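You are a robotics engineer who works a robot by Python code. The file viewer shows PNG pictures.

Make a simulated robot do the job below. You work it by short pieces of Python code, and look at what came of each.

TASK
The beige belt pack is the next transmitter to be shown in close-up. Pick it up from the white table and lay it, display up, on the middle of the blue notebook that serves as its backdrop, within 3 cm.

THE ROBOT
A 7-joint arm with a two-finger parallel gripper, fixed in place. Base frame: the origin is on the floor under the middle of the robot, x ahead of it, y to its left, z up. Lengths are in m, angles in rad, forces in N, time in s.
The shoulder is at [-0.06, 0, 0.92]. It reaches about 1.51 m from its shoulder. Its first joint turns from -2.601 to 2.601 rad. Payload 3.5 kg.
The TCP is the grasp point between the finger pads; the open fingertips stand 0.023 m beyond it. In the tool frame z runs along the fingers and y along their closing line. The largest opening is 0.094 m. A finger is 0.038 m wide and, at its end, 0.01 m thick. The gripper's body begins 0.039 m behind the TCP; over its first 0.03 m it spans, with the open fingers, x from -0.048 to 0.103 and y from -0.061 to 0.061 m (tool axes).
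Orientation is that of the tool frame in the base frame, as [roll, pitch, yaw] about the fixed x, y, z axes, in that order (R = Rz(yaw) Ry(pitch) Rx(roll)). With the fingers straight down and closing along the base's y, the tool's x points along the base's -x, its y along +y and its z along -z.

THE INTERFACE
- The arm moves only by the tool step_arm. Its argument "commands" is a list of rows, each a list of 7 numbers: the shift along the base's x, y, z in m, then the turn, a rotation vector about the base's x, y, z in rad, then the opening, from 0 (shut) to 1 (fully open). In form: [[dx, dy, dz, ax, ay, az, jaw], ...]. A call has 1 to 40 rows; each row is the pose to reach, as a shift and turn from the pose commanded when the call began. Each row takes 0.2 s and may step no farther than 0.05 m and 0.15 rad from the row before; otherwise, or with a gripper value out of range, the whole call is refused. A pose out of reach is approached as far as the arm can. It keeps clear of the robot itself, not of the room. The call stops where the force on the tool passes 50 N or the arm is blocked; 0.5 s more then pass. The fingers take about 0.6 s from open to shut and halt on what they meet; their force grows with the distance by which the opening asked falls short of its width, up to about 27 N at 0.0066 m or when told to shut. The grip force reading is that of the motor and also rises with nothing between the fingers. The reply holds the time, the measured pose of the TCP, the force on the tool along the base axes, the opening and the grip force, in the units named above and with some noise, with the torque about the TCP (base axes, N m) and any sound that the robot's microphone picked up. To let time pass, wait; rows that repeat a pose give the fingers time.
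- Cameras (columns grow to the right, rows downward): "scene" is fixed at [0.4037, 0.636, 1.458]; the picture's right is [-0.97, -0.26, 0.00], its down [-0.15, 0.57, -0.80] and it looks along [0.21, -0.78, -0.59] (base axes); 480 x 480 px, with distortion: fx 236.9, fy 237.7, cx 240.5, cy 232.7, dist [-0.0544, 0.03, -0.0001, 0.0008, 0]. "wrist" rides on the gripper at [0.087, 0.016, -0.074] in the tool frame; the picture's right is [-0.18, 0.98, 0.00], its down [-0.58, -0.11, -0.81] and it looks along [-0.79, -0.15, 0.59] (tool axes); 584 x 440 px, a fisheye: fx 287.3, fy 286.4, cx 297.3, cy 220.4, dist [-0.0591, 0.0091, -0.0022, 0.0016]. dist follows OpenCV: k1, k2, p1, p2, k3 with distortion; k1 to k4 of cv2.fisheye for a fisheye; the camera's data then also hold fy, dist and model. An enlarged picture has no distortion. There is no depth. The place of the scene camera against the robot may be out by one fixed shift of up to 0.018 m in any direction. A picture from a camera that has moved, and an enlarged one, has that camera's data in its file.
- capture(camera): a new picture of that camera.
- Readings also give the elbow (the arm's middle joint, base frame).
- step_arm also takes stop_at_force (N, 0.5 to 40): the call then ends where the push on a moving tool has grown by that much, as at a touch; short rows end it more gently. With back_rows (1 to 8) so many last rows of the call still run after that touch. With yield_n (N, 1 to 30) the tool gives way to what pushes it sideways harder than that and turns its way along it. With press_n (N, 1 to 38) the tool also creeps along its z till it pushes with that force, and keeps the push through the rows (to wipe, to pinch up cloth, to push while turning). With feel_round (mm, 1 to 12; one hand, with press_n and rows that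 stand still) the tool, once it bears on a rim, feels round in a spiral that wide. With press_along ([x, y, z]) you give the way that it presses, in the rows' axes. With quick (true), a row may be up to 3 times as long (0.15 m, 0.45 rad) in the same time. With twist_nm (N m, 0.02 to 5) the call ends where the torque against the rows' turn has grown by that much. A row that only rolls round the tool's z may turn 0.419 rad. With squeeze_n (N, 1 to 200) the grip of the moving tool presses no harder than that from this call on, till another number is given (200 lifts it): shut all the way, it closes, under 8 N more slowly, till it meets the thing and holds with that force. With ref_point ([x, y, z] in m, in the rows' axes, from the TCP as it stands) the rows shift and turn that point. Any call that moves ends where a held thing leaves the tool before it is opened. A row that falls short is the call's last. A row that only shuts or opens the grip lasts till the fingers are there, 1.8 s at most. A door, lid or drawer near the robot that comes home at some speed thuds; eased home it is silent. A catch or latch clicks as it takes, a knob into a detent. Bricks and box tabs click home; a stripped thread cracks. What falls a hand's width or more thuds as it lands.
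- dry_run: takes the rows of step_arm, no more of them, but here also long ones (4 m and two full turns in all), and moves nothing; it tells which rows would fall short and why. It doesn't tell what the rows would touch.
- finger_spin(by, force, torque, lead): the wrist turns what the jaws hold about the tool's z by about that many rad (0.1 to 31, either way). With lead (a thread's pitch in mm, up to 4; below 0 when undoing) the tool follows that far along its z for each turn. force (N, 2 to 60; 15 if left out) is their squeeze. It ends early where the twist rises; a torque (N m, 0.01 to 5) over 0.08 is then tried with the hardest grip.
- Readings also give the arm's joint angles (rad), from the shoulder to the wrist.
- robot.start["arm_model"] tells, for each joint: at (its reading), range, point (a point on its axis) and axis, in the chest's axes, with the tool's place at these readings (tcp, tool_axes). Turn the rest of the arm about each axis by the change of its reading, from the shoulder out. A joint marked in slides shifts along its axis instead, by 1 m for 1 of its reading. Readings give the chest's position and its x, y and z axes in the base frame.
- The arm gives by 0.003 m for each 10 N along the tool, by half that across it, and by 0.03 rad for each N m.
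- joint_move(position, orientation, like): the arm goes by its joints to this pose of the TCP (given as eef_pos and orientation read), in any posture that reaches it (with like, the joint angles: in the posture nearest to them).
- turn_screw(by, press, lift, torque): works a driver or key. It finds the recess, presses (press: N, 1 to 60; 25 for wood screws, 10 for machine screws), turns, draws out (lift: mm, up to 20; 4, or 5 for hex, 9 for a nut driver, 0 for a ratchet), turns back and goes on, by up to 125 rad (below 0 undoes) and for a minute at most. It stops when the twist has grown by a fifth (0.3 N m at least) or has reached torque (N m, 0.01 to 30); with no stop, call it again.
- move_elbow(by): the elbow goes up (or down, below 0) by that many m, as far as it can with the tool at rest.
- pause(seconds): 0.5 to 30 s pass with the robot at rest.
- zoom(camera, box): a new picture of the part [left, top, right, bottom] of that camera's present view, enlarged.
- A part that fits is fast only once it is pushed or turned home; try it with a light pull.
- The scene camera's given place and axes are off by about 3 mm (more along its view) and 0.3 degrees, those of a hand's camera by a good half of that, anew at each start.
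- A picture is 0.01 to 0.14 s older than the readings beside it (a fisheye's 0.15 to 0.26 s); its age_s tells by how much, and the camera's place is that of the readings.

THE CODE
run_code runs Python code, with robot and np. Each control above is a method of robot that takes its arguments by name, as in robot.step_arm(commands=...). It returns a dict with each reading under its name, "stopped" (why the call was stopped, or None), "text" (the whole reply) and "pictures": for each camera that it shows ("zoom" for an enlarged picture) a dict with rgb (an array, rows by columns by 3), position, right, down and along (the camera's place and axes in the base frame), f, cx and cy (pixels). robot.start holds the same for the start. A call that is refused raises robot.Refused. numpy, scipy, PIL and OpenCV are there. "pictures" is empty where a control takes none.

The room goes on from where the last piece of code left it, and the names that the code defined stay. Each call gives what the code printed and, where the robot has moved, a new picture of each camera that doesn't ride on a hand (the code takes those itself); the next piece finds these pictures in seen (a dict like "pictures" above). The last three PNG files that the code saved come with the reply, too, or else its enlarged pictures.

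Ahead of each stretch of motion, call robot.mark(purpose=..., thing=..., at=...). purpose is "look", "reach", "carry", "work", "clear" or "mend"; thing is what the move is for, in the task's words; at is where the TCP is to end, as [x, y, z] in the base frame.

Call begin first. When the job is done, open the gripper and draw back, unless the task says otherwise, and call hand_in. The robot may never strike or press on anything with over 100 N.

Request:
begin()

```text
The code runs in /workdir/runs/start0.
clock: 0.0
eef_pos: [0.6121, -0.5032, 1.0248]
orientation: [-3.141, -0.001, -3.141]
ft_force: [-0.3, 0.0, 0.2]
torque: [0.01, 0.01, 0.01]
gripper_width: 0.0942
grasp_force: 0.0
joint angles: [0.641, 1.888, 0.166, 0.178, 0.0, -1.888, -0.641]
elbow: [0.5385, -0.4444, 1.1647]
chest position: [-0.0589, -0.0002, 0.9195]
chest axes: [[1.0, -0.0002, 0.0003], [0.0002, 1.0, 0.0006], [-0.0003, -0.0006, 1.0]]
at 0 s; pictures: scene
```

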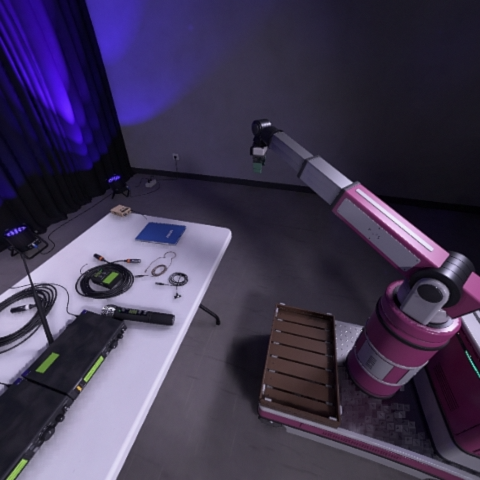

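```python
print(robot.start.keys())
print(robot.start['arm_model'])
for k,v in robot.start['pictures'].items():
    print(k,{a:b for a,b in v.items() if a!='rgb'})
z1=robot.zoom(camera='scene',box=[90,180,210,300])
z2=robot.zoom(camera='scene',box=[95,185,155,245])
w=robot.capture(camera='wrist')
print({a:b for a,b in w['pictures']['wrist'].items() if a!='rgb'})
from PIL import Image
Image.fromarray(z1['pictures']['zoom']['rgb']).save('z1.png')
Image.fromarray(z2['pictures']['zoom']['rgb']).save('z2.png')
Image.fromarray(w['pictures']['wrist']['rgb']).save('w.png')
print({a:b for a,b in z2['pictures']['zoom'].items() if a!='rgb'})
```

```text
dict_keys(['stopped', 'text', 'clock', 'eef_pos', 'orientation', 'ft_force', 'torque', 'gripper_width', 'grasp_force', 'joint angles', 'elbow', 'chest position', 'chest axes', 'pictures', 'arm_model'])
{'at': [0.64123, 1.88914, 0.16633, 0.17785, 0.0, -1.88914, -0.64106], 'range': [[-2.56563, 2.56563], [0.66323, 2.40855], [0.0, 0.40143], [0.0, 0.40143], [-2.86234, 2.86234], [-2.00713, 2.00713], [-3.00197, 3.00197]], 'point': [[0.0002, 0.0005, -0.1291], [0.0003, 0.0006, 0.0009], [0.4466, -0.3324, 0.1846], [0.5972, -0.4447, 0.2465], [0.5972, -0.4447, 0.2465], [0.6733, -0.5015, 0.2778], [0.6733, -0.5016, 0.2128]], 'axis': [[-0.0003, -0.0006, -1.0], [-0.5982, -0.8014, 0.0007], [0.7612, -0.5679, 0.3132], [0.7612, -0.5679, 0.3132], [0.7612, -0.5679, 0.3132], [-0.5982, -0.8014, 0.0007], [-0.0003, -0.0007, -1.0]], 'slides': [False, False, True, True, False, False, False], 'tcp': [0.6733, -0.5017, 0.1058], 'tool_axes': [[-1.0, 0.0001, 0.0003], [0.0001, 1.0, -0.0007], [-0.0003, -0.0007, -1.0]]}
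scene {'position': array([0.4037, 0.636 , 1.458 ]), 'right': array([-0.9668, -0.2555,  0.    ]), 'down': array([-0.1518,  0.5741, -0.8046]), 'along': array([ 0.2056, -0.7779, -0.5939]), 'f': 236.9, 'cx': 240.5, 'cy': 232.7, 'fy': 237.7, 'dist': array([-0.0544,  0.03  , -0.0001,  0.0008,  0.    ]), 'model': 'radial', 'age_s': 0.087}
wrist {'position': array([ 0.5289, -0.4868,  1.0983]), 'right': array([ 0.1829,  0.9831, -0.001 ]), 'down': array([ 0.5832, -0.1078,  0.8052]), 'along': array([ 0.7914, -0.1479, -0.5931]), 'f': 287.3, 'cx': 297.3, 'cy': 220.4, 'fy': 286.4, 'dist': array([-0.0591,  0.0091, -0.0022,  0.0016]), 'model': 'fisheye', 'age_s': 0.195}
{'position': array([ 0.5289, -0.4868,  1.0983]), 'right': array([ 0.1829,  0.9831, -0.001 ]), 'down': array([ 0.5832, -0.1078,  0.8052]), 'along': array([ 0.7914, -0.1479, -0.5931]), 'f': 287.3, 'cx': 297.3, 'cy': 220.4, 'fy': 286.4, 'dist': array([-0.0591,  0.0091, -0.0022,  0.0016]), 'model': 'fisheye', 'age_s': 0.195}
{'position': array([0.4037, 0.636 , 1.458 ]), 'right': array([-0.9668, -0.2555,  0.    ]), 'down': array([-0.1518,  0.5741, -0.8046]), 'along': array([ 0.2056, -0.7779, -0.5939]), 'f': 1828.4, 'cx': 1145.1, 'cy': 378.8, 'age_s': 0.087}
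at 0 s; pictures: z1.png, z2.png, w.png
```

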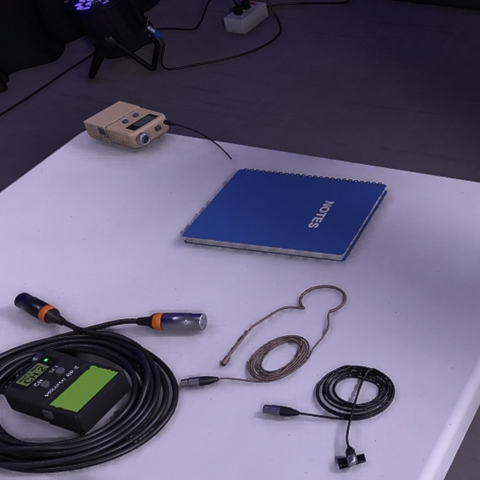

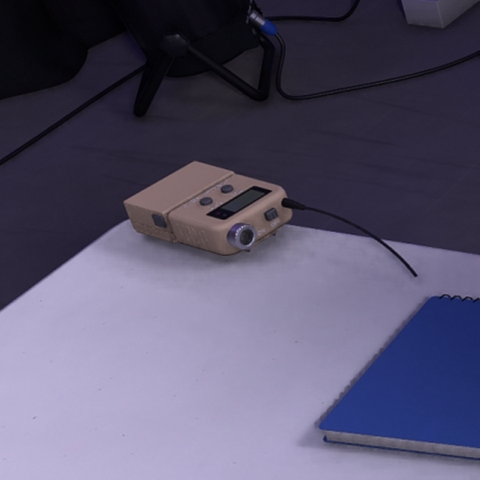

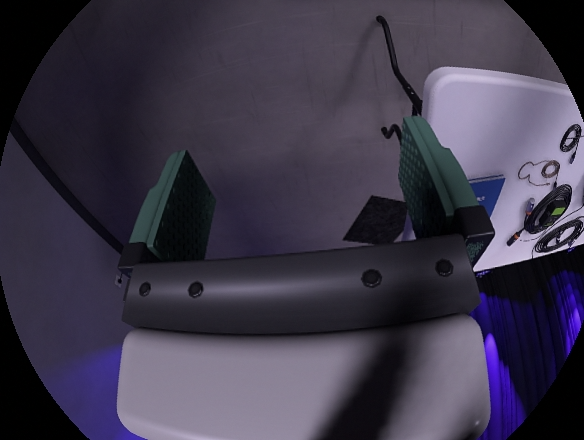

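```python
import cv2
def ray(p,u,v):
    fx=p['f'];fy=p.get('fy',fx)
    m=p.get('model')
    if m=='fisheye':
        K=np.array([[fx,0,p['cx']],[0,fy,p['cy']],[0,0,1.]])
        x,y=cv2.fisheye.undistortPoints(np.array([[[u,v]]],float),K,np.array(p['dist'],float).reshape(4,1))[0,0]
    elif m=='radial':
        K=np.array([[fx,0,p['cx']],[0,fy,p['cy']],[0,0,1.]])
        x,y=cv2.undistortPoints(np.array([[[u,v]]],float),K,np.array(p['dist'],float))[0,0]
    else:
        x=(u-p['cx'])/fx;y=(v-p['cy'])/fy
    d=x*np.array(p['right'])+y*np.array(p['down'])+np.array(p['along'])
    return np.array(p['position'],float),d/np.linalg.norm(d)
def onz(p,u,v,z):
    o,d=ray(p,u,v);return o+d*(z-o[2])/d[2]
def tri(*rs):
    A=np.zeros((3,3));b=np.zeros(3)
    for o,d in rs:
        M=np.eye(3)-np.outer(d,d);A+=M;b+=M@o
    x=np.linalg.solve(A,b)
    return x,[float(np.linalg.norm(np.cross(x-o,d))) for o,d in rs]
def proj(p,X):
    d=np.array(X,float)-p['position']
    c=np.array([d@p['right'],d@p['down'],d@p['along']])
    fx=p['f'];fy=p.get('fy',fx);m=p.get('model')
    x,y=c[0]/c[2],c[1]/c[2]
    if m=='fisheye':
        r=np.hypot(c[0],c[1]);th=np.arctan2(r,c[2]);k=p['dist']
        td=th*(1+k[0]*th**2+k[1]*th**4+k[2]*th**6+k[3]*th**8)
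        x,y=td*c[0]/r,td*c[1]/r
    elif m=='radial':
        k=p['dist'];r2=x*x+y*y;s=1+k[0]*r2+k[1]*r2*r2
        x,y=x*s+2*k[2]*x*y+k[3]*(r2+2*x*x),y*s+k[2]*(r2+2*y*y)+2*k[3]*x*y
    return np.array([fx*x+p['cx'],fy*y+p['cy']])
def meta(p): return {a:b for a,b in p.items() if a!='rgb'}
def save(p,n,s=1):
    im=Image.fromarray(p['rgb'])
    if s!=1: im=im.resize((int(im.width*s),int(im.height*s)),Image.LANCZOS)
    im.save(n)
S1=z1['pictures']['zoom'];S2=z2['pictures']['zoom'];W0=w['pictures']['wrist']
wz=robot.zoom(camera='wrist',box=[460,130,584,254])['pictures']['zoom']
print(meta(wz),wz['rgb'].shape)
save(wz,'wz.png',2)
save(S1,'s1.png',2)
S3=robot.zoom(camera='scene',box=[100,194,144,238])['pictures']['zoom']
save(S3,'s3.png',2)
print(meta(S3))
```

```text
{'position': array([ 0.5289, -0.4868,  1.0983]), 'right': array([ 0.1829,  0.9831, -0.001 ]), 'down': array([ 0.5832, -0.1078,  0.8052]), 'along': array([ 0.7914, -0.1479, -0.5931]), 'f': 455.9, 'cx': -298.5, 'cy': 383.4, 'age_s': 0.195} (584, 584, 3)
{'position': array([0.4037, 0.636 , 1.458 ]), 'right': array([-0.9668, -0.2555,  0.    ]), 'down': array([-0.1518,  0.5741, -0.8046]), 'along': array([ 0.2056, -0.7779, -0.5939]), 'f': 2489.0, 'cx': 1503.3, 'cy': 417.7, 'age_s': 0.087}
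at 0 s; pictures: wz.png, s1.png, s3.png
```

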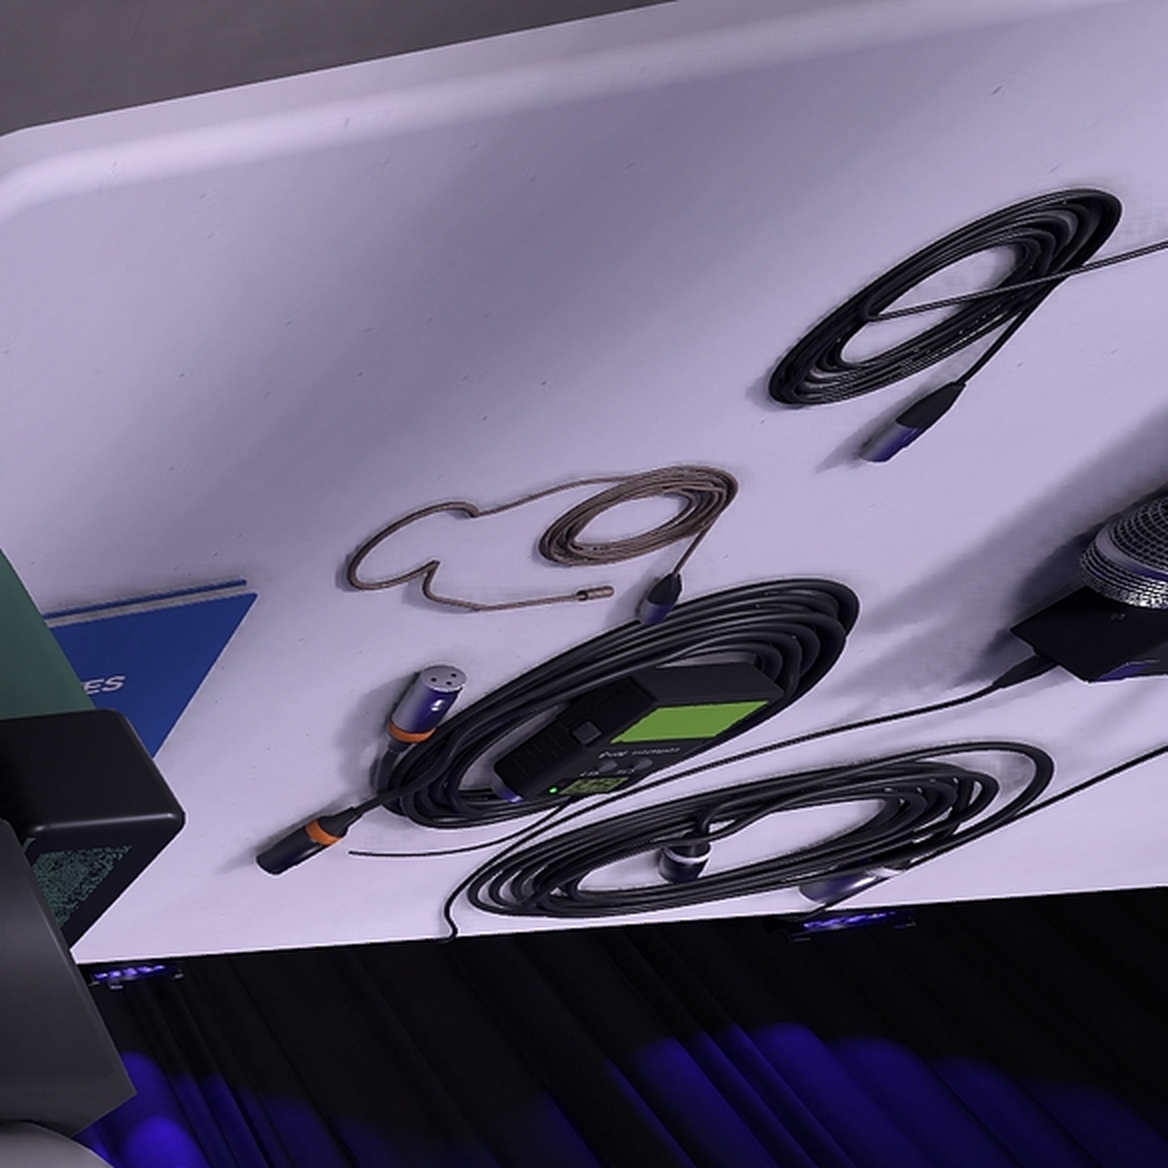

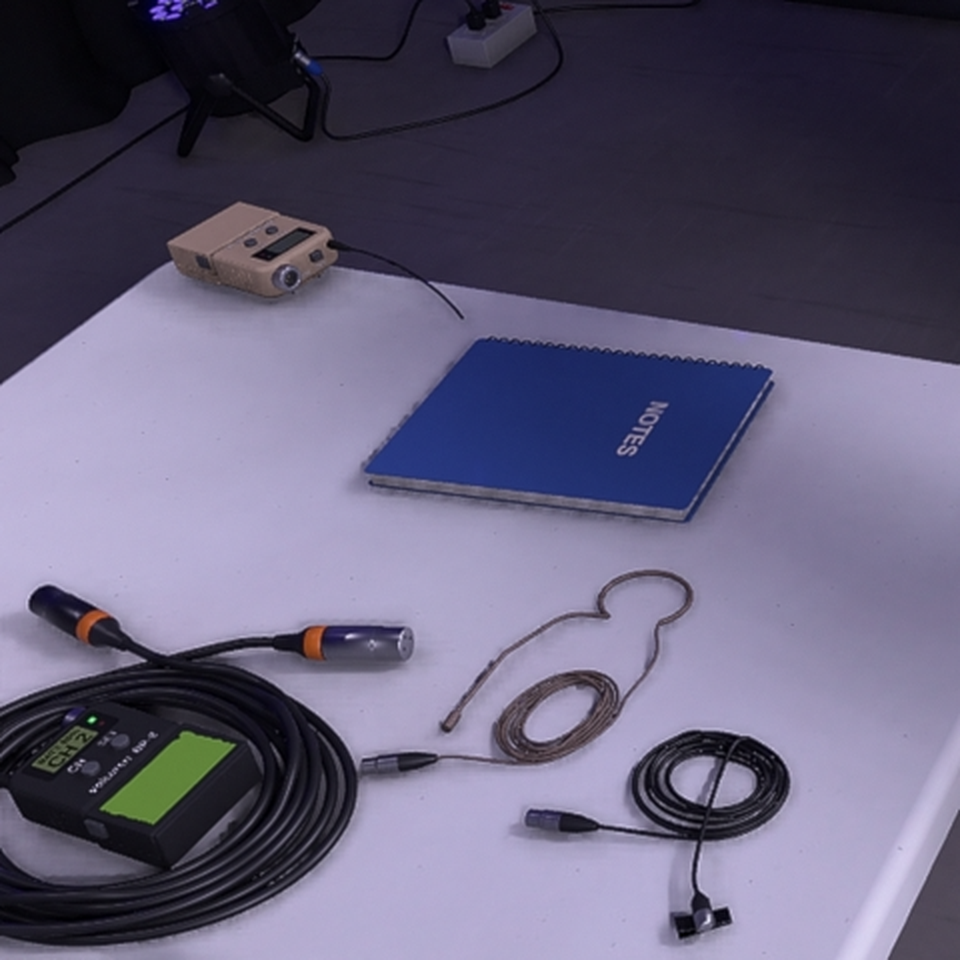

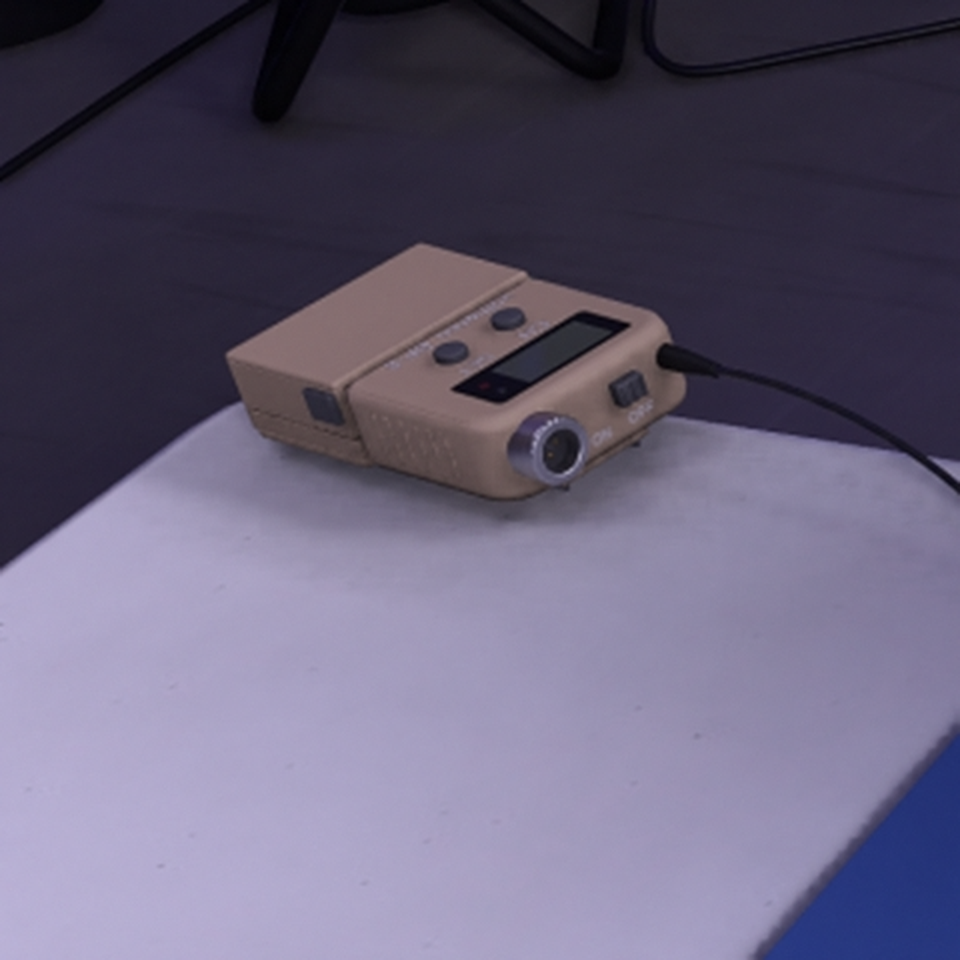

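```python
def h(p): return ((p[0]+.5)/2-.5,(p[1]+.5)/2-.5)
pairs={'nbtop':((689,509),(257,595)),'nbbot':((688,521),(246,581)),'mic':((445,729),(611,592)),'xlr':((406,643),(444,678)),'led':((92,720),(553,791)),'lav':((527,818),(872,452))}
for k,(a,b) in pairs.items():
    x,e=tri(ray(S1,*h(a)),ray(wz,*h(b)));print(k,x.round(4),np.round(e,4))
for zt in (0.72,0.74,0.76):
    print(zt)
    nb=[onz(S1,*h(p),zt+0.01) for p in [(364,471),(689,509),(773,372),(478,339)]]
    print(np.round(nb,3),np.mean(nb,0).round(3))
    pk=[onz(S3,*h(p),zt+0.028) for p in [(226,354),(420,243),(527,273),(334,386),(665,315),(480,432)]]
    print(np.round(pk,3))
```

```text
nbtop [ 0.9218 -0.1215  0.7545] [0.0001 0.0001]
nbbot [ 0.9232 -0.1209  0.7443] [0.0011 0.0011]
mic [0.9664 0.0697 0.7441] [0.0012 0.0012]
xlr [1.0189 0.0232 0.7507] [0.0018 0.0018]
led [1.1215 0.1337 0.7727] [0.0018 0.0018]
lav [0.8908 0.1134 0.7434] [0.0018 0.0018]
0.72
[[ 1.16  -0.13   0.73 ]
 [ 0.94  -0.148  0.73 ]
 [ 0.954 -0.299  0.73 ]
 [ 1.174 -0.283  0.73 ]] [ 1.057 -0.215  0.73 ]
[[ 1.45  -0.314  0.748]
 [ 1.439 -0.381  0.748]
 [ 1.398 -0.374  0.748]
 [ 1.41  -0.308  0.748]
 [ 1.346 -0.364  0.748]
 [ 1.356 -0.297  0.748]]
0.74
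[[ 1.139 -0.109  0.75 ]
 [ 0.925 -0.126  0.75 ]
 [ 0.939 -0.273  0.75 ]
 [ 1.153 -0.258  0.75 ]] [ 1.039 -0.192  0.75 ]
[[ 1.421 -0.288  0.768]
 [ 1.41  -0.352  0.768]
 [ 1.37  -0.346  0.768]
 [ 1.381 -0.281  0.768]
 [ 1.319 -0.336  0.768]
 [ 1.329 -0.271  0.768]]
0.76
[[ 1.118 -0.088  0.77 ]
 [ 0.91  -0.105  0.77 ]
 [ 0.924 -0.247  0.77 ]
 [ 1.132 -0.233  0.77 ]] [ 1.021 -0.168  0.77 ]
[[ 1.391 -0.261  0.788]
 [ 1.38  -0.324  0.788]
 [ 1.342 -0.317  0.788]
 [ 1.353 -0.254  0.788]
 [ 1.293 -0.307  0.788]
 [ 1.302 -0.245  0.788]]
at 0 s; pictures: none, as the robot has not moved
```

```python
from scipy.spatial.transform import Rotation as Rot
from scipy.optimize import least_squares
AM=robot.start['arm_model'];CH=np.array([-0.06,0,0.92])
cp=np.array(robot.start['chest position']);ca=np.array(robot.start['chest axes'])
print(cp,ca)
def fk(q):
    R=np.eye(3);t=np.zeros(3)
    for i in range(7):
        a=np.array(AM['axis'][i]);a=a/np.linalg.norm(a);p=np.array(AM['point'][i]);d=q[i]-AM['at'][i]
        if AM['slides'][i]: Ri=np.eye(3);ti=a*d
        else: Ri=Rot.from_rotvec(a*d).as_matrix();ti=p-Ri@p
        t=R@ti+t;R=R@Ri
    return CH+R@np.array(AM['tcp'])+t, R@np.array(AM['tool_axes']).T
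print(fk(robot.start['joint angles']))
def Rtool(yaw,th,flip=True):
    f=np.array([np.cos(yaw),np.sin(yaw),0]);up=np.array([0,0,1.])
    z=f*np.sin(th)-up*np.cos(th);x=f*np.cos(th)+up*np.sin(th)
    if not flip:x=-x
    return np.c_[x,np.cross(z,x),z]
def ik(p,R,q0):
    def f(q):
        a,b=fk(q);return np.r_[a-p,0.3*Rot.from_matrix(b@R.T).as_rotvec(),0.1*(q[2]-q[3])]
    s=least_squares(f,q0);return s.x
for th in (30,35,40,45):
  for yaw in (-20,-10,-5,0):
    print(th,yaw,ik(np.array([1.345,-0.30,0.775]),Rtool(np.radians(yaw),np.radians(th)),[0.2,1.55,.39,.39,0,-0.9,-3.0]).round(3))
G=robot.zoom(camera='scene',box=[228,112,296,180])['pictures']['zoom'];save(G,'g.png',2)
```

```text
[-5.890e-02 -2.000e-04  9.195e-01] [[ 1.e+00 -2.e-04  3.e-04]
 [ 2.e-04  1.e+00  6.e-04]
 [-3.e-04 -6.e-04  1.e+00]]
(array([ 0.6135306 , -0.50163194,  1.0247863 ]), array([[-1.00000000e+00, -7.00000335e-05, -2.99977000e-04],
       [-6.99999816e-05,  1.00000000e+00, -6.99999997e-04],
       [ 3.00096001e-04, -6.99949001e-04, -1.00000000e+00]]))
30 -20 [ 0.202  1.573  0.406  0.406 -0.084 -1.056 -2.972]
30 -10 [ 0.213  1.573  0.405  0.405  0.023 -1.05  -3.186]
30 -5 [ 0.219  1.573  0.406  0.406  0.076 -1.054 -3.293]
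30 0 [ 0.224  1.573  0.406  0.406  0.128 -1.064 -3.399]
35 -20 [ 0.201  1.567  0.399  0.399 -0.103 -0.964 -2.961]
35 -10 [ 0.214  1.567  0.399  0.399  0.028 -0.957 -3.189]
35 -5 [ 0.22   1.567  0.399  0.399  0.093 -0.962 -3.303]
35 0 [ 0.226  1.567  0.4    0.4    0.157 -0.974 -3.416]
40 -20 [ 0.199  1.56   0.394  0.394 -0.125 -0.871 -2.945]
40 -10 [ 0.214  1.56   0.393  0.393  0.034 -0.863 -3.193]
40 -5 [ 0.221  1.56   0.393  0.393  0.113 -0.87  -3.317]
40 0 [ 0.228  1.56   0.394  0.394  0.19  -0.884 -3.439]
45 -20 [ 0.198  1.552  0.388  0.388 -0.151 -0.778 -2.926]
45 -10 [ 0.214  1.552  0.388  0.388  0.041 -0.768 -3.199]
45 -5 [ 0.222  1.552  0.388  0.388  0.137 -0.776 -3.335]
45 0 [ 0.23   1.552  0.389  0.389  0.229 -0.793 -3.467]
at 0 s; pictures: g.png
```

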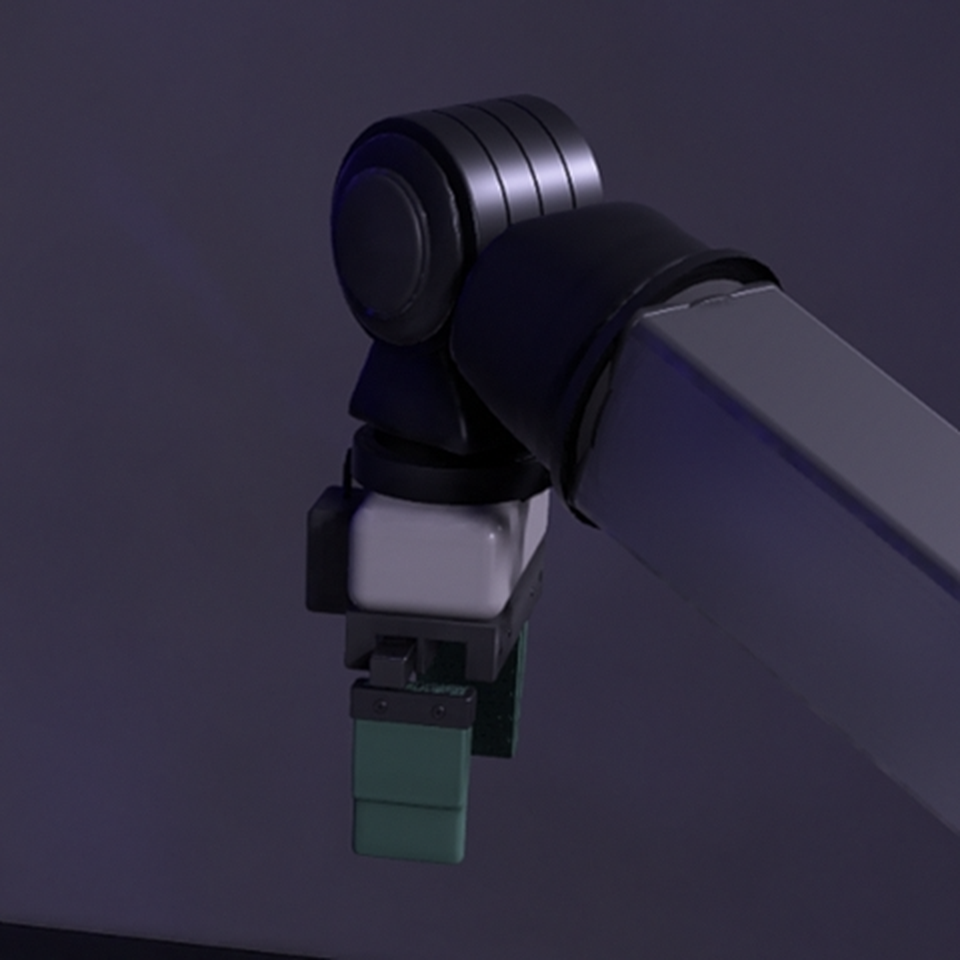

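```python
print('antenna tip',onz(S1,*h((463,317)),0.746).round(3))
def pose(r): return np.array(r['eef_pos'],float),Rot.from_euler('xyz',r['orientation']).as_matrix()
def mkrows(p0,R0,poses,jaw):
    rows=[];prev=np.zeros(3)
    for i,(p,R) in enumerate(poses):
        v=Rot.from_matrix(R@R0.T).as_rotvec();n=np.linalg.norm(v)
        if n>1e-6:
            v2=v*(1-2*np.pi/n)
            if np.linalg.norm(v2-prev)<np.linalg.norm(v-prev):v=v2
        prev=v
        j=jaw[i] if hasattr(jaw,'__len__') else jaw
        rows.append([float(a) for a in np.r_[p-p0,v,j]])
    return rows
def steps(rows):
    a=np.array([[0]*7]+rows);dp=np.linalg.norm(np.diff(a[:,:3],axis=0),axis=1)
    r=Rot.from_rotvec(a[:,3:6]);dr=(r[1:]*r[:-1].inv()).magnitude()
    return dp.max().round(4),dr.max().round(4),np.linalg.norm(np.diff(a[:,3:6],axis=0),axis=1).max().round(4)
def trap(N,ra,rb):
    t=np.arange(N)+.5;v=np.minimum(1,np.minimum(t/ra,(N-t)/rb));return np.cumsum(v)/v.sum()
p0,R0=pose(robot.start);q0=np.array(robot.start['joint angles'])
TH=np.radians(37);YAW=np.radians(-5.5)
pg=np.array([1.338,-0.297,0.775]);ppre=pg+np.array([-0.025,0.003,0.082])
Rg=Rtool(YAW,TH)
qp=ik(ppre,Rg,[0.2,1.55,.39,.39,0,-0.9,3.0]);print(qp.round(3),ik(pg,Rg,qp).round(3))
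off=p0-fk(q0)[0]
poses=[]
for s in trap(30,3,5):
    p,R=fk(q0+(qp-q0)*s);poses.append((p+off*(1-s),R))
rows1=mkrows(p0,R0,poses,1.0);print(steps(rows1))
print(np.array([p for p,_ in poses])[::3].round(3))
d=robot.dry_run(commands=rows1+mkrows(p0,R0,[(pg,Rg)],1.0));print(d['text'])
```

```text
antenna tip [ 1.183 -0.285  0.746]
[ 0.221  1.627  0.382  0.382  0.09  -0.987  2.992] [ 0.219  1.564  0.393  0.393  0.093 -0.924  2.988]
(np.float64(0.0315), np.float64(0.1311), np.float64(0.1404))
[[ 0.617 -0.504  1.024]
 [ 0.679 -0.506  1.016]
 [ 0.761 -0.503  1.003]
 [ 0.843 -0.493  0.988]
 [ 0.927 -0.476  0.97 ]
 [ 1.01  -0.452  0.951]
 [ 1.092 -0.42   0.93 ]
 [ 1.172 -0.382  0.906]
 [ 1.25  -0.337  0.88 ]
 [ 1.303 -0.301  0.861]]
would fall short: row 31 (row 31: joint 3, 4 at its end (1 is at the shoulder); short by 0.068 m and 4.939 rad; another posture of the arm reaches the last pose)
at 0 s; pictures: scene
```

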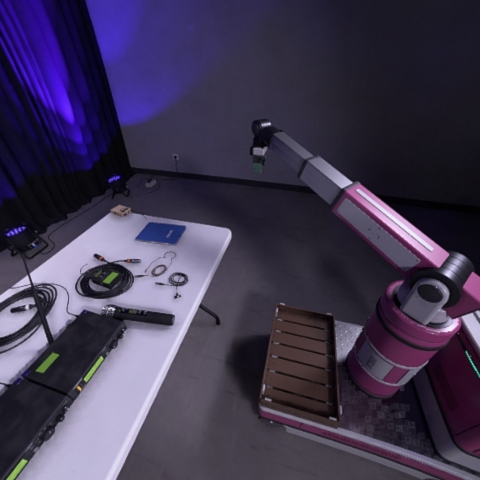

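```python
for ex in (0,0.008,0.015):
    d=robot.dry_run(commands=mkrows(p0,R0,poses+[(pg+[ex,0,0],Rg)],1.0));print(ex,d['text'])
print(np.round(rows1[-1],3))
```

```text
0 every row is in reach
0.008 every row is in reach
0.015 every row is in reach
[ 0.701  0.209 -0.168  1.024 -0.05  -3.066  1.   ]
at 0 s; pictures: scene
```

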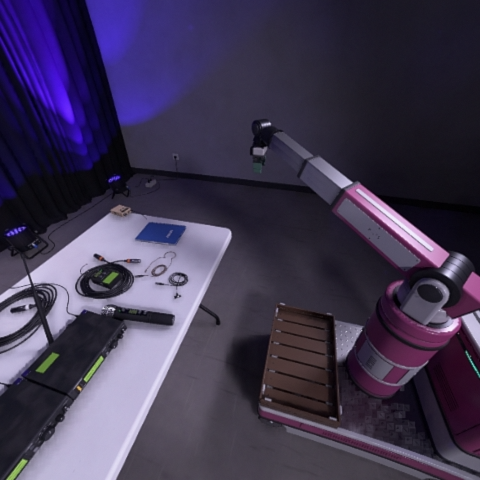

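```python
robot.mark(purpose='reach',thing='beige belt pack',at=[float(a) for a in ppre])
r1=robot.step_arm(commands=rows1);print(r1['text'])
W1=robot.capture(camera='wrist')['pictures']['wrist'];save(W1,'w1.png',2);print(meta(W1))
```

```text
clock: 7.1
eef_pos: [1.315, -0.2943, 0.8578]
orientation: [-3.14, -0.644, -0.096]
ft_force: [0.2, 0.0, -1.1]
torque: [0.0, 0.01, -0.01]
gripper_width: 0.0942
grasp_force: 0.0
joint angles: [0.22, 1.63, 0.377, 0.387, 0.091, -0.991, 2.991]
elbow: [1.1157, -0.2608, 0.9925]
joints allow a turn about the tool's z of: [0.0, -5.934]
chest position: [-0.0585, 0.0001, 0.9195]
chest axes: [[1.0, 0.0, -0.0001], [0.0, 1.0, 0.0003], [0.0001, -0.0003, 1.0]]
{'position': array([ 1.3402, -0.3107,  0.9693]), 'right': array([-0.2387, -0.9647, -0.1109]), 'down': array([-0.935 ,  0.1975,  0.2946]), 'along': array([-0.2623,  0.174 , -0.9491]), 'f': 287.3, 'cx': 297.3, 'cy': 220.4, 'fy': 286.4, 'dist': array([-0.0591,  0.0091, -0.0022,  0.0016]), 'model': 'fisheye', 'age_s': 0.202}
at 7 s; pictures: scene, w1.png
```

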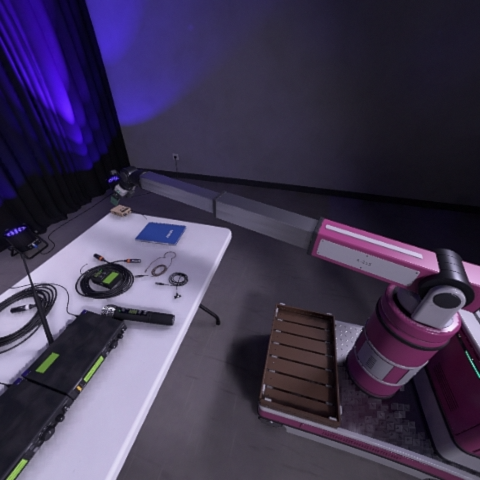

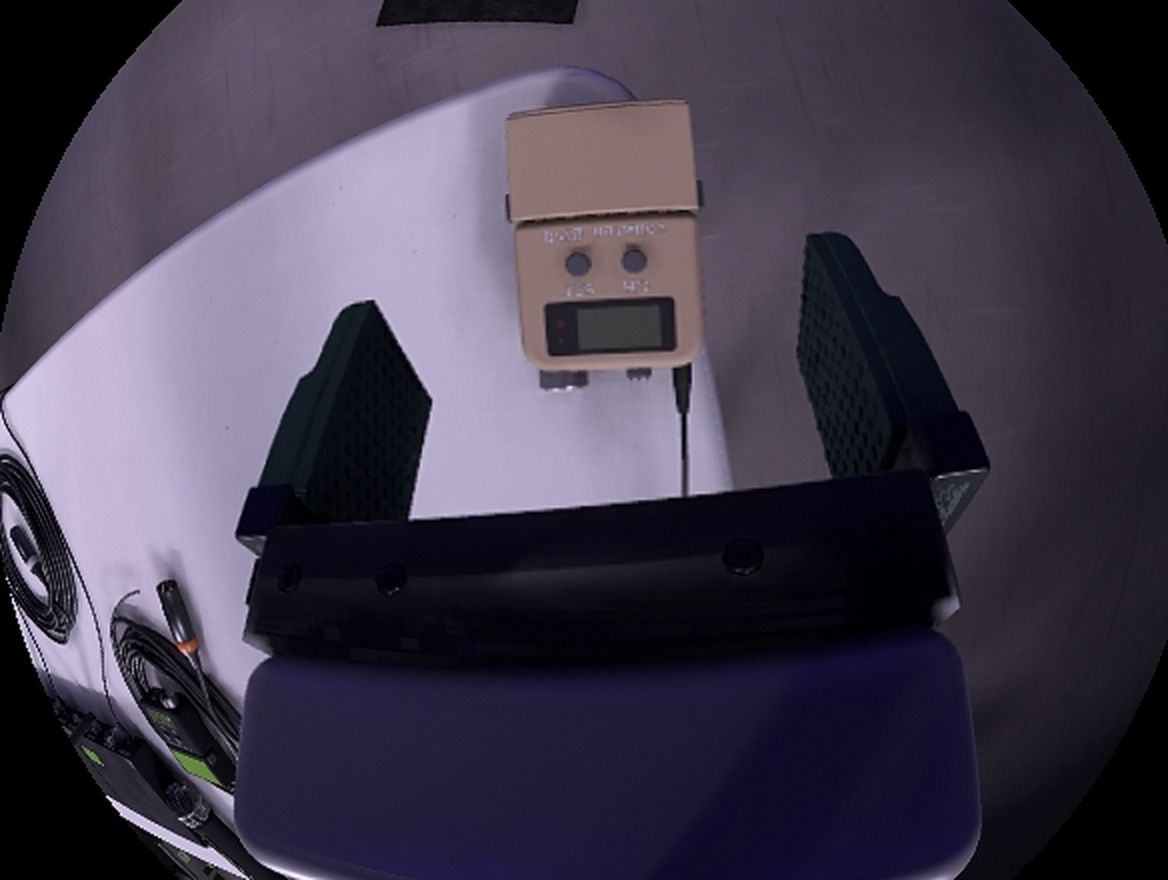

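```python
WZ1=robot.zoom(camera='wrist',box=[215,35,390,210])['pictures']['zoom'];save(WZ1,'wz1.png',2);print(meta(WZ1),WZ1['rgb'].shape)
S4=robot.zoom(camera='scene',box=[92,165,152,225])['pictures']['zoom'];save(S4,'s4.png',2);print(meta(S4))
```

```text
{'position': array([ 1.3402, -0.3107,  0.9693]), 'right': array([-0.2387, -0.9647, -0.1109]), 'down': array([-0.935 ,  0.1975,  0.2946]), 'along': array([-0.2623,  0.174 , -0.9491]), 'f': 738.9, 'cx': 273.1, 'cy': 610.7, 'age_s': 0.202} (584, 584, 3)
{'position': array([0.4037, 0.636 , 1.458 ]), 'right': array([-0.9668, -0.2555,  0.    ]), 'down': array([-0.1518,  0.5741, -0.8046]), 'along': array([ 0.2056, -0.7779, -0.5939]), 'f': 1821.0, 'cx': 1165.9, 'cy': 534.5, 'age_s': 0.061}
at 7 s; pictures: wz1.png, s4.png
```

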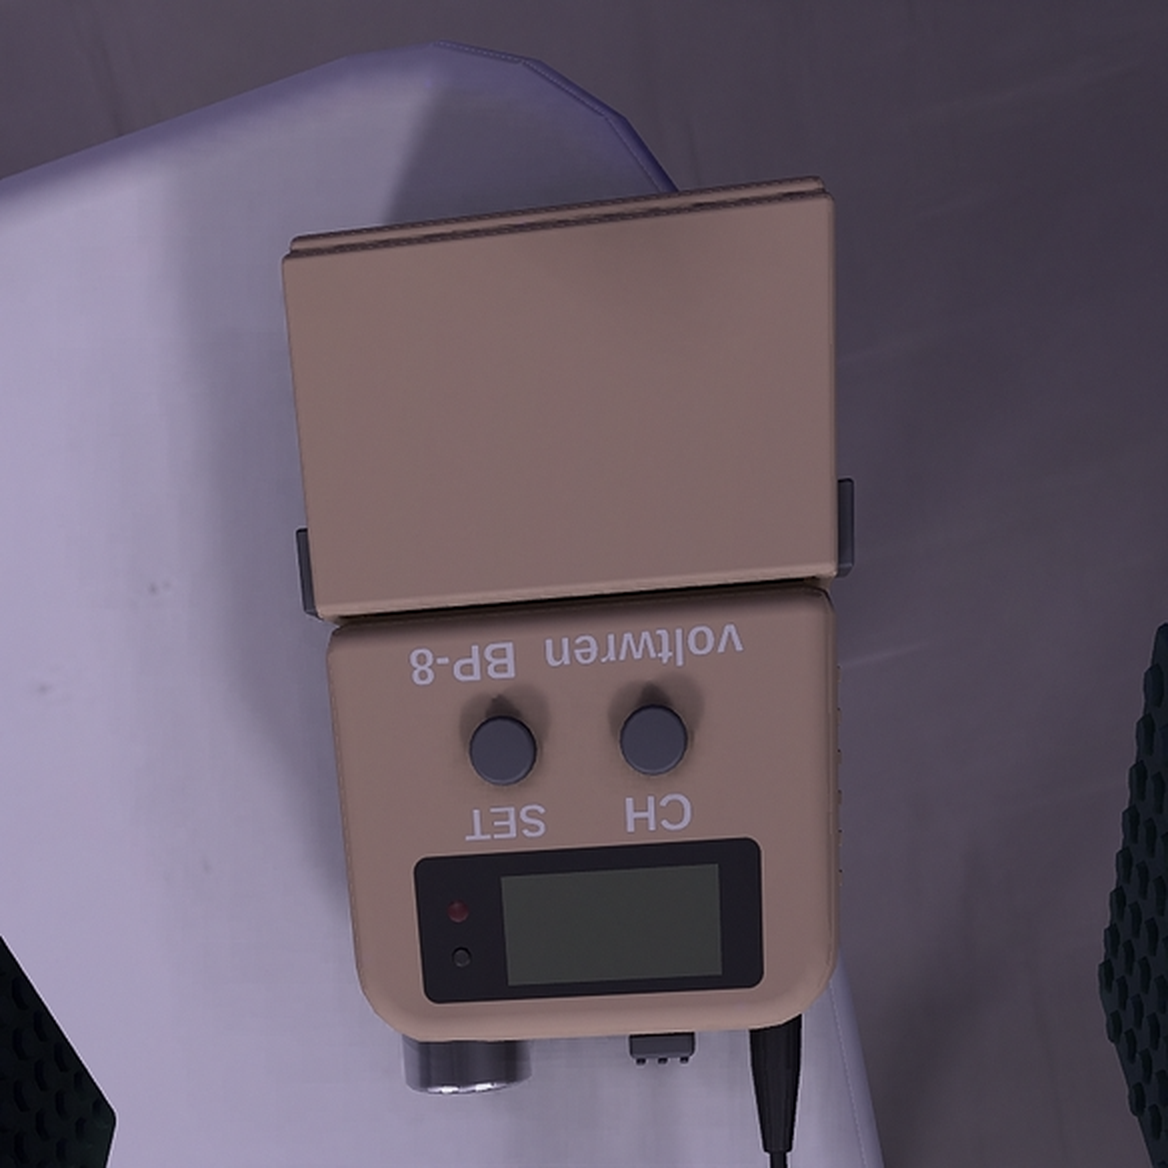

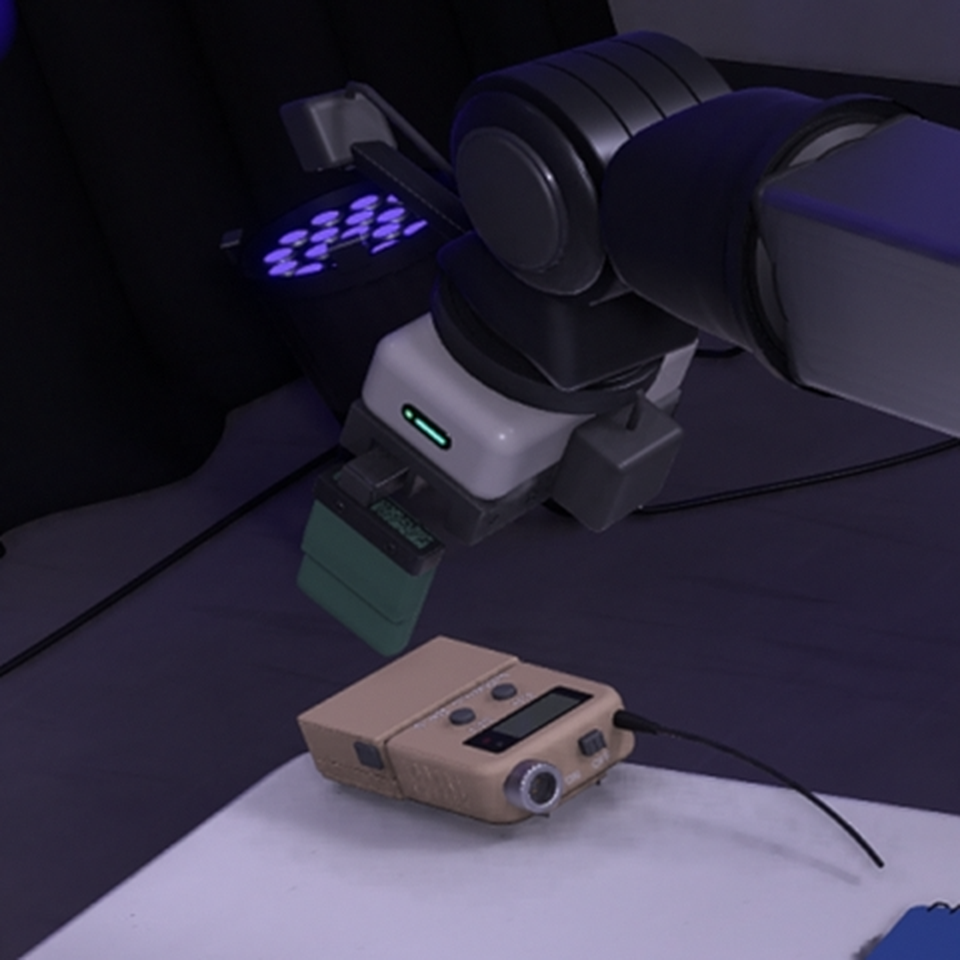

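```python
p1,R1=pose(r1)
pp={'SET':((461,715),(503,750)),'CH':((504,691),(654,739)),'FL':((297,718),(283,258)),'FR':((440,636),(833,195)),'DL':((381,742),(320,616)),'DR':((519,659),(835,575)),'bezNL':((499,752),(428,1003)),'bezFR':((560,686),(760,838))}
P={}
for k,(a,b) in pp.items():
    x,e=tri(ray(S4,*h(a)),ray(WZ1,*h(b)));P[k]=x;print(k,x.round(4),np.round(e,4))
def u2(p):return (np.array(p)+.5)*2-.5
for nm,pic,(p,R) in (('S4',S4,(p1,R1)),('G',G,(p0,R0))):
    for sx in (1,-1):
      for y in (-0.057,-0.047,0.047,0.057):
        print(nm,sx,y,u2(proj(pic,p+R@[0.019*sx,y,0.023])).round(0))
for sx in (1,-1):
    for y in (-0.047,0.047): print('W1',sx,y,u2(proj(W1,p1+R1@[0.019*sx,y,0.023])).round(0))
WZ1b=robot.zoom(camera='wrist',box=[30,275,160,405])['pictures']['zoom'];save(WZ1b,'wz1b.png',2)
```

```text
SET [ 1.3471 -0.2863  0.7806] [0.0013 0.0013]
CH [ 1.3436 -0.3048  0.7804] [0.0018 0.0018]
FL [ 1.4064 -0.2739  0.7778] [0.0005 0.0005]
FR [ 1.3944 -0.3358  0.7791] [0.0013 0.0013]
DL [ 1.3678 -0.2677  0.7772] [0.0015 0.0015]
DR [ 1.3564 -0.3295  0.778 ] [0.0018 0.0018]
bezNL [ 1.3189 -0.2689  0.7796] [0.0016 0.0016]
bezFR [ 1.3288 -0.3153  0.7784] [0.0022 0.0022]
S4 1 -0.057 [299. 604.]
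S4 1 -0.047 [322. 590.]
S4 1 0.047 [520. 471.]
S4 1 0.057 [540. 460.]
S4 -1 -0.057 [391. 678.]
S4 -1 -0.047 [413. 664.]
S4 -1 0.047 [606. 542.]
S4 -1 0.057 [625. 529.]
G 1 -0.057 [503. 768.]
G 1 -0.047 [498. 777.]
G 1 0.047 [450. 873.]
G 1 0.057 [445. 884.]
G -1 -0.057 [404. 759.]
G -1 -0.047 [399. 768.]
G -1 0.047 [345. 862.]
G -1 0.057 [339. 873.]
W1 1 -0.047 [388. 307.]
W1 1 0.047 [813. 246.]
W1 -1 -0.047 [446. 410.]
W1 -1 0.047 [801. 368.]
at 7 s; pictures: wz1b.png
```

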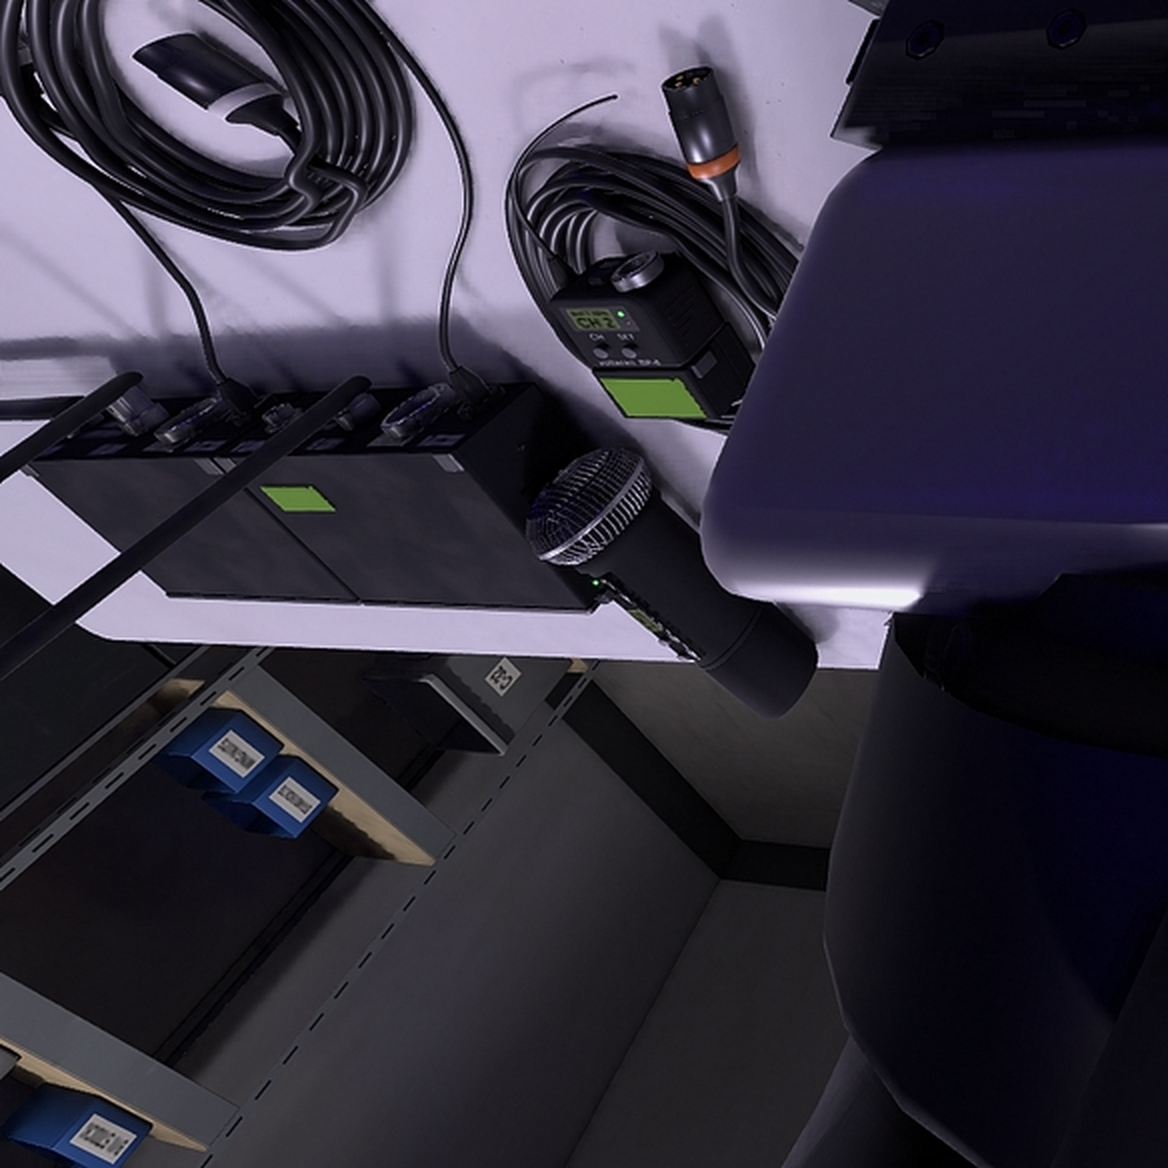

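```python
obs=[] # (name,pic,kind,toolR,pix)
def add(n,pic,kind,Rt,px,s=2.0):obs.append((n,pic,kind,Rt,np.array(h(px)),s))
for k,(a,b) in pairs.items(): add(k,S1,'s',None,a,1.0);add(k,wz,'w',R0,b,1.5)
for k,(a,b) in pp.items(): add(k,S4,'s',None,a,1.0);add(k,WZ1,'w',R1,b,1.5)
add('led',WZ1b,'w',R1,(621,314),1.5)
add('xlr2',WZ1b,'w',R1,(687,80),2);add('xlr2',wz,'w',R0,(267,863),3);add('xlr2',S1,'s',None,(42,599),2)
add('ant2',WZ1b,'w',R1,(616,97),1.5);add('ant2',wz,'w',R0,(350,853),1.5)
known=[(S4,'s',None,p1+R1@[0.019,-0.056,0.023],(294,584),2),(S4,'s',None,p1+R1@[-0.019,-0.056,0.023],(396,660),2),
       (G,'s',None,p0+R0@[-0.019,0.056,0.023],(352,856),2),(G,'s',None,p0+R0@[0.019,0.056,0.023],(464,865),2)]
names=sorted({o[0] for o in obs})
def adj(pic,kind,Rt,c):
    q=dict(pic)
    if kind=='s':dt=c[0:3];dr=c[3:6]
    else:dt=Rt@c[6:9];dr=Rt@c[9:12]
    M=Rot.from_rotvec(dr).as_matrix()
    q['position']=pic['position']+dt
    for a in('right','down','along'):q[a]=M@pic[a]
    return q
def res(x):
    c=x[:12];X=dict(zip(names,x[12:].reshape(-1,3)));r=[]
    for n,pic,kind,Rt,px,s in obs:r+=list((proj(adj(pic,kind,Rt,c),X[n])-px)/s)
    for pic,kind,Rt,Xk,px,s in known:r+=list((proj(adj(pic,kind,Rt,c),Xk)-np.array(h(px)))/s)
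    r+=list(c/np.array([.01]*3+[.004]*3+[.0015]*3+[.003]*3))
    return np.array(r)
X0=[tri(*[ray(o[1],*o[4]) for o in obs if o[0]==n])[0] for n in names]
sol=least_squares(res,np.r_[np.zeros(12),np.ravel(X0)],x_scale=0.01)
C=sol.x[:12];X=dict(zip(names,sol.x[12:].reshape(-1,3)));print(C.round(4),np.abs(sol.fun).max())
sd=np.sqrt(np.diag(np.linalg.inv(sol.jac.T@sol.jac)))[12:].reshape(-1,3)
for n,s in zip(names,sd):print(n,X[n].round(4),s.round(4))
print(sol.fun.round(1))
```

```text
[ 0.0055 -0.0038 -0.0076  0.0004  0.0012  0.0008 -0.0011  0.0012 -0.0002
 -0.0012 -0.0005 -0.001 ] 1.6650532130504985
CH [ 1.3438 -0.3048  0.7742] [0.0009 0.001  0.0014]
DL [ 1.3684 -0.267   0.7709] [0.001  0.001  0.0014]
DR [ 1.357  -0.3301  0.7715] [0.0009 0.0011 0.0015]
FL [ 1.4078 -0.2737  0.7709] [0.0012 0.001  0.0015]
FR [ 1.3963 -0.3373  0.7715] [0.0011 0.0011 0.0017]
SET [ 1.3471 -0.286   0.7745] [0.0009 0.001  0.0014]
ant2 [1.2328 0.1009 0.7473] [0.002  0.0026 0.0022]
bezFR [ 1.3288 -0.3153  0.7725] [0.0009 0.001  0.0014]
bezNL [ 1.3183 -0.2681  0.7741] [0.0009 0.001  0.0013]
lav [0.8912 0.1161 0.744 ] [0.0016 0.0016 0.0016]
led [1.1204 0.1357 0.7728] [0.0018 0.0014 0.0015]
mic [0.9665 0.0724 0.744 ] [0.0017 0.0015 0.0016]
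nbbot [ 0.9246 -0.1175  0.743 ] [0.0015 0.0014 0.0016]
nbtop [ 0.9231 -0.1181  0.753 ] [0.0015 0.0014 0.0016]
xlr [1.019  0.026  0.7505] [0.0017 0.0014 0.0016]
xlr2 [1.2374 0.0476 0.7506] [0.0021 0.002  0.0019]
[-0.5 -0.6  0.  -1.  -0.  -0.  -0.  -0.1 -0.1 -0.1  0.  -0.1  0.1  0.1
 -0.   0.2 -0.2 -0.1  0.1 -0.1  0.5  0.4  0.   0.8  0.3 -0.1 -0.2 -0.1
 -0.   0.   0.   0.   0.3  0.  -0.1 -0.1  0.4 -0.1 -0.2 -0.1 -1.2  0.
  0.6  0.4  0.2 -0.1 -0.1 -0.1  0.1 -0.  -0.  -0.  -0.4  0.1  0.2  0.1
  0.3  0.1 -0.1 -0.2  0.2  0.5  0.3  0.2 -0.1  0.  -0.1 -0.2  1.7  0.2
 -0.7 -0.1  0.6 -0.3 -0.8  0.2  0.5 -0.4 -0.8  0.1  0.3  0.2 -0.7  0.8
 -0.1 -0.4 -0.2 -0.3]
at 7 s; pictures: none, as the robot has not moved
```

```python
WZa=adj(WZ1,'w',R1,C)
near=onz(WZa,*h((600,1035)),0.765);far=(X['FL']+X['FR'])/2;door=(X['DL']+X['DR'])/2
ax=(far-near)*[1,1,0];print('near',near.round(4),'len',np.linalg.norm(ax));ax/=np.linalg.norm(ax);print(np.degrees(np.arctan2(ax[1],ax[0])))
pc=(far+near)/2;print('centre',pc.round(4))
pg=door-0.031*ax+[0,0.0005,0];pg[2]=0.7745;print(pg.round(4))
YAW2=np.radians(-5.2);Rg2=Rtool(YAW2,TH)
print(ik(pg,Rg2,qp).round(3))
ss=trap(8,2,4);poses=[]
for s in ss:
    p=p1+(pg-p1)*s
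    poses.append((p,Rtool(YAW+(YAW2-YAW)*s,TH)))
rows2=mkrows(p1,Rg,poses,list(1-0.12*ss));print(steps(rows2))
d=robot.dry_run(commands=rows2);print(d['text'])
if 'every row' in d['text']:
    robot.mark(purpose='reach',thing='beige belt pack',at=[float(a) for a in pg])
    r2=robot.step_arm(commands=rows2);print(r2['text'])
    W2=robot.capture(camera='wrist')['pictures']['wrist'];save(W2,'w2.png',2)
    S5=robot.zoom(camera='scene',box=[98,180,148,230])['pictures']['zoom'];save(S5,'s5.png',2)
```

```text
near [ 1.3076 -0.2886  0.765 ] len 0.09597242991769543
-10.125136059362081
centre [ 1.3548 -0.2971  0.7681]
[ 1.3322 -0.2926  0.7745]
[ 0.217  1.564  0.39   0.39   0.096 -0.924  2.983]
(np.float64(0.017), np.float64(0.001), np.float64(0.001))
every row is in reach
clock: 9.3
eef_pos: [1.3307, -0.2921, 0.7735]
orientation: [-3.138, -0.643, -0.096]
ft_force: [1.2, 0.0, -0.4]
torque: [-0.01, -0.03, -0.03]
gripper_width: 0.0832
grasp_force: 0.1
joint angles: [0.216, 1.566, 0.384, 0.394, 0.093, -0.929, 2.99]
elbow: [1.1301, -0.2587, 0.9141]
joints allow a turn about the tool's z of: [0.0, -5.934]
chest position: [-0.0585, 0.0001, 0.9195]
chest axes: [[1.0, 0.0, -0.0001], [0.0, 1.0, 0.0003], [0.0001, -0.0003, 1.0]]
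at 9 s; pictures: scene, w2.png, s5.png
```

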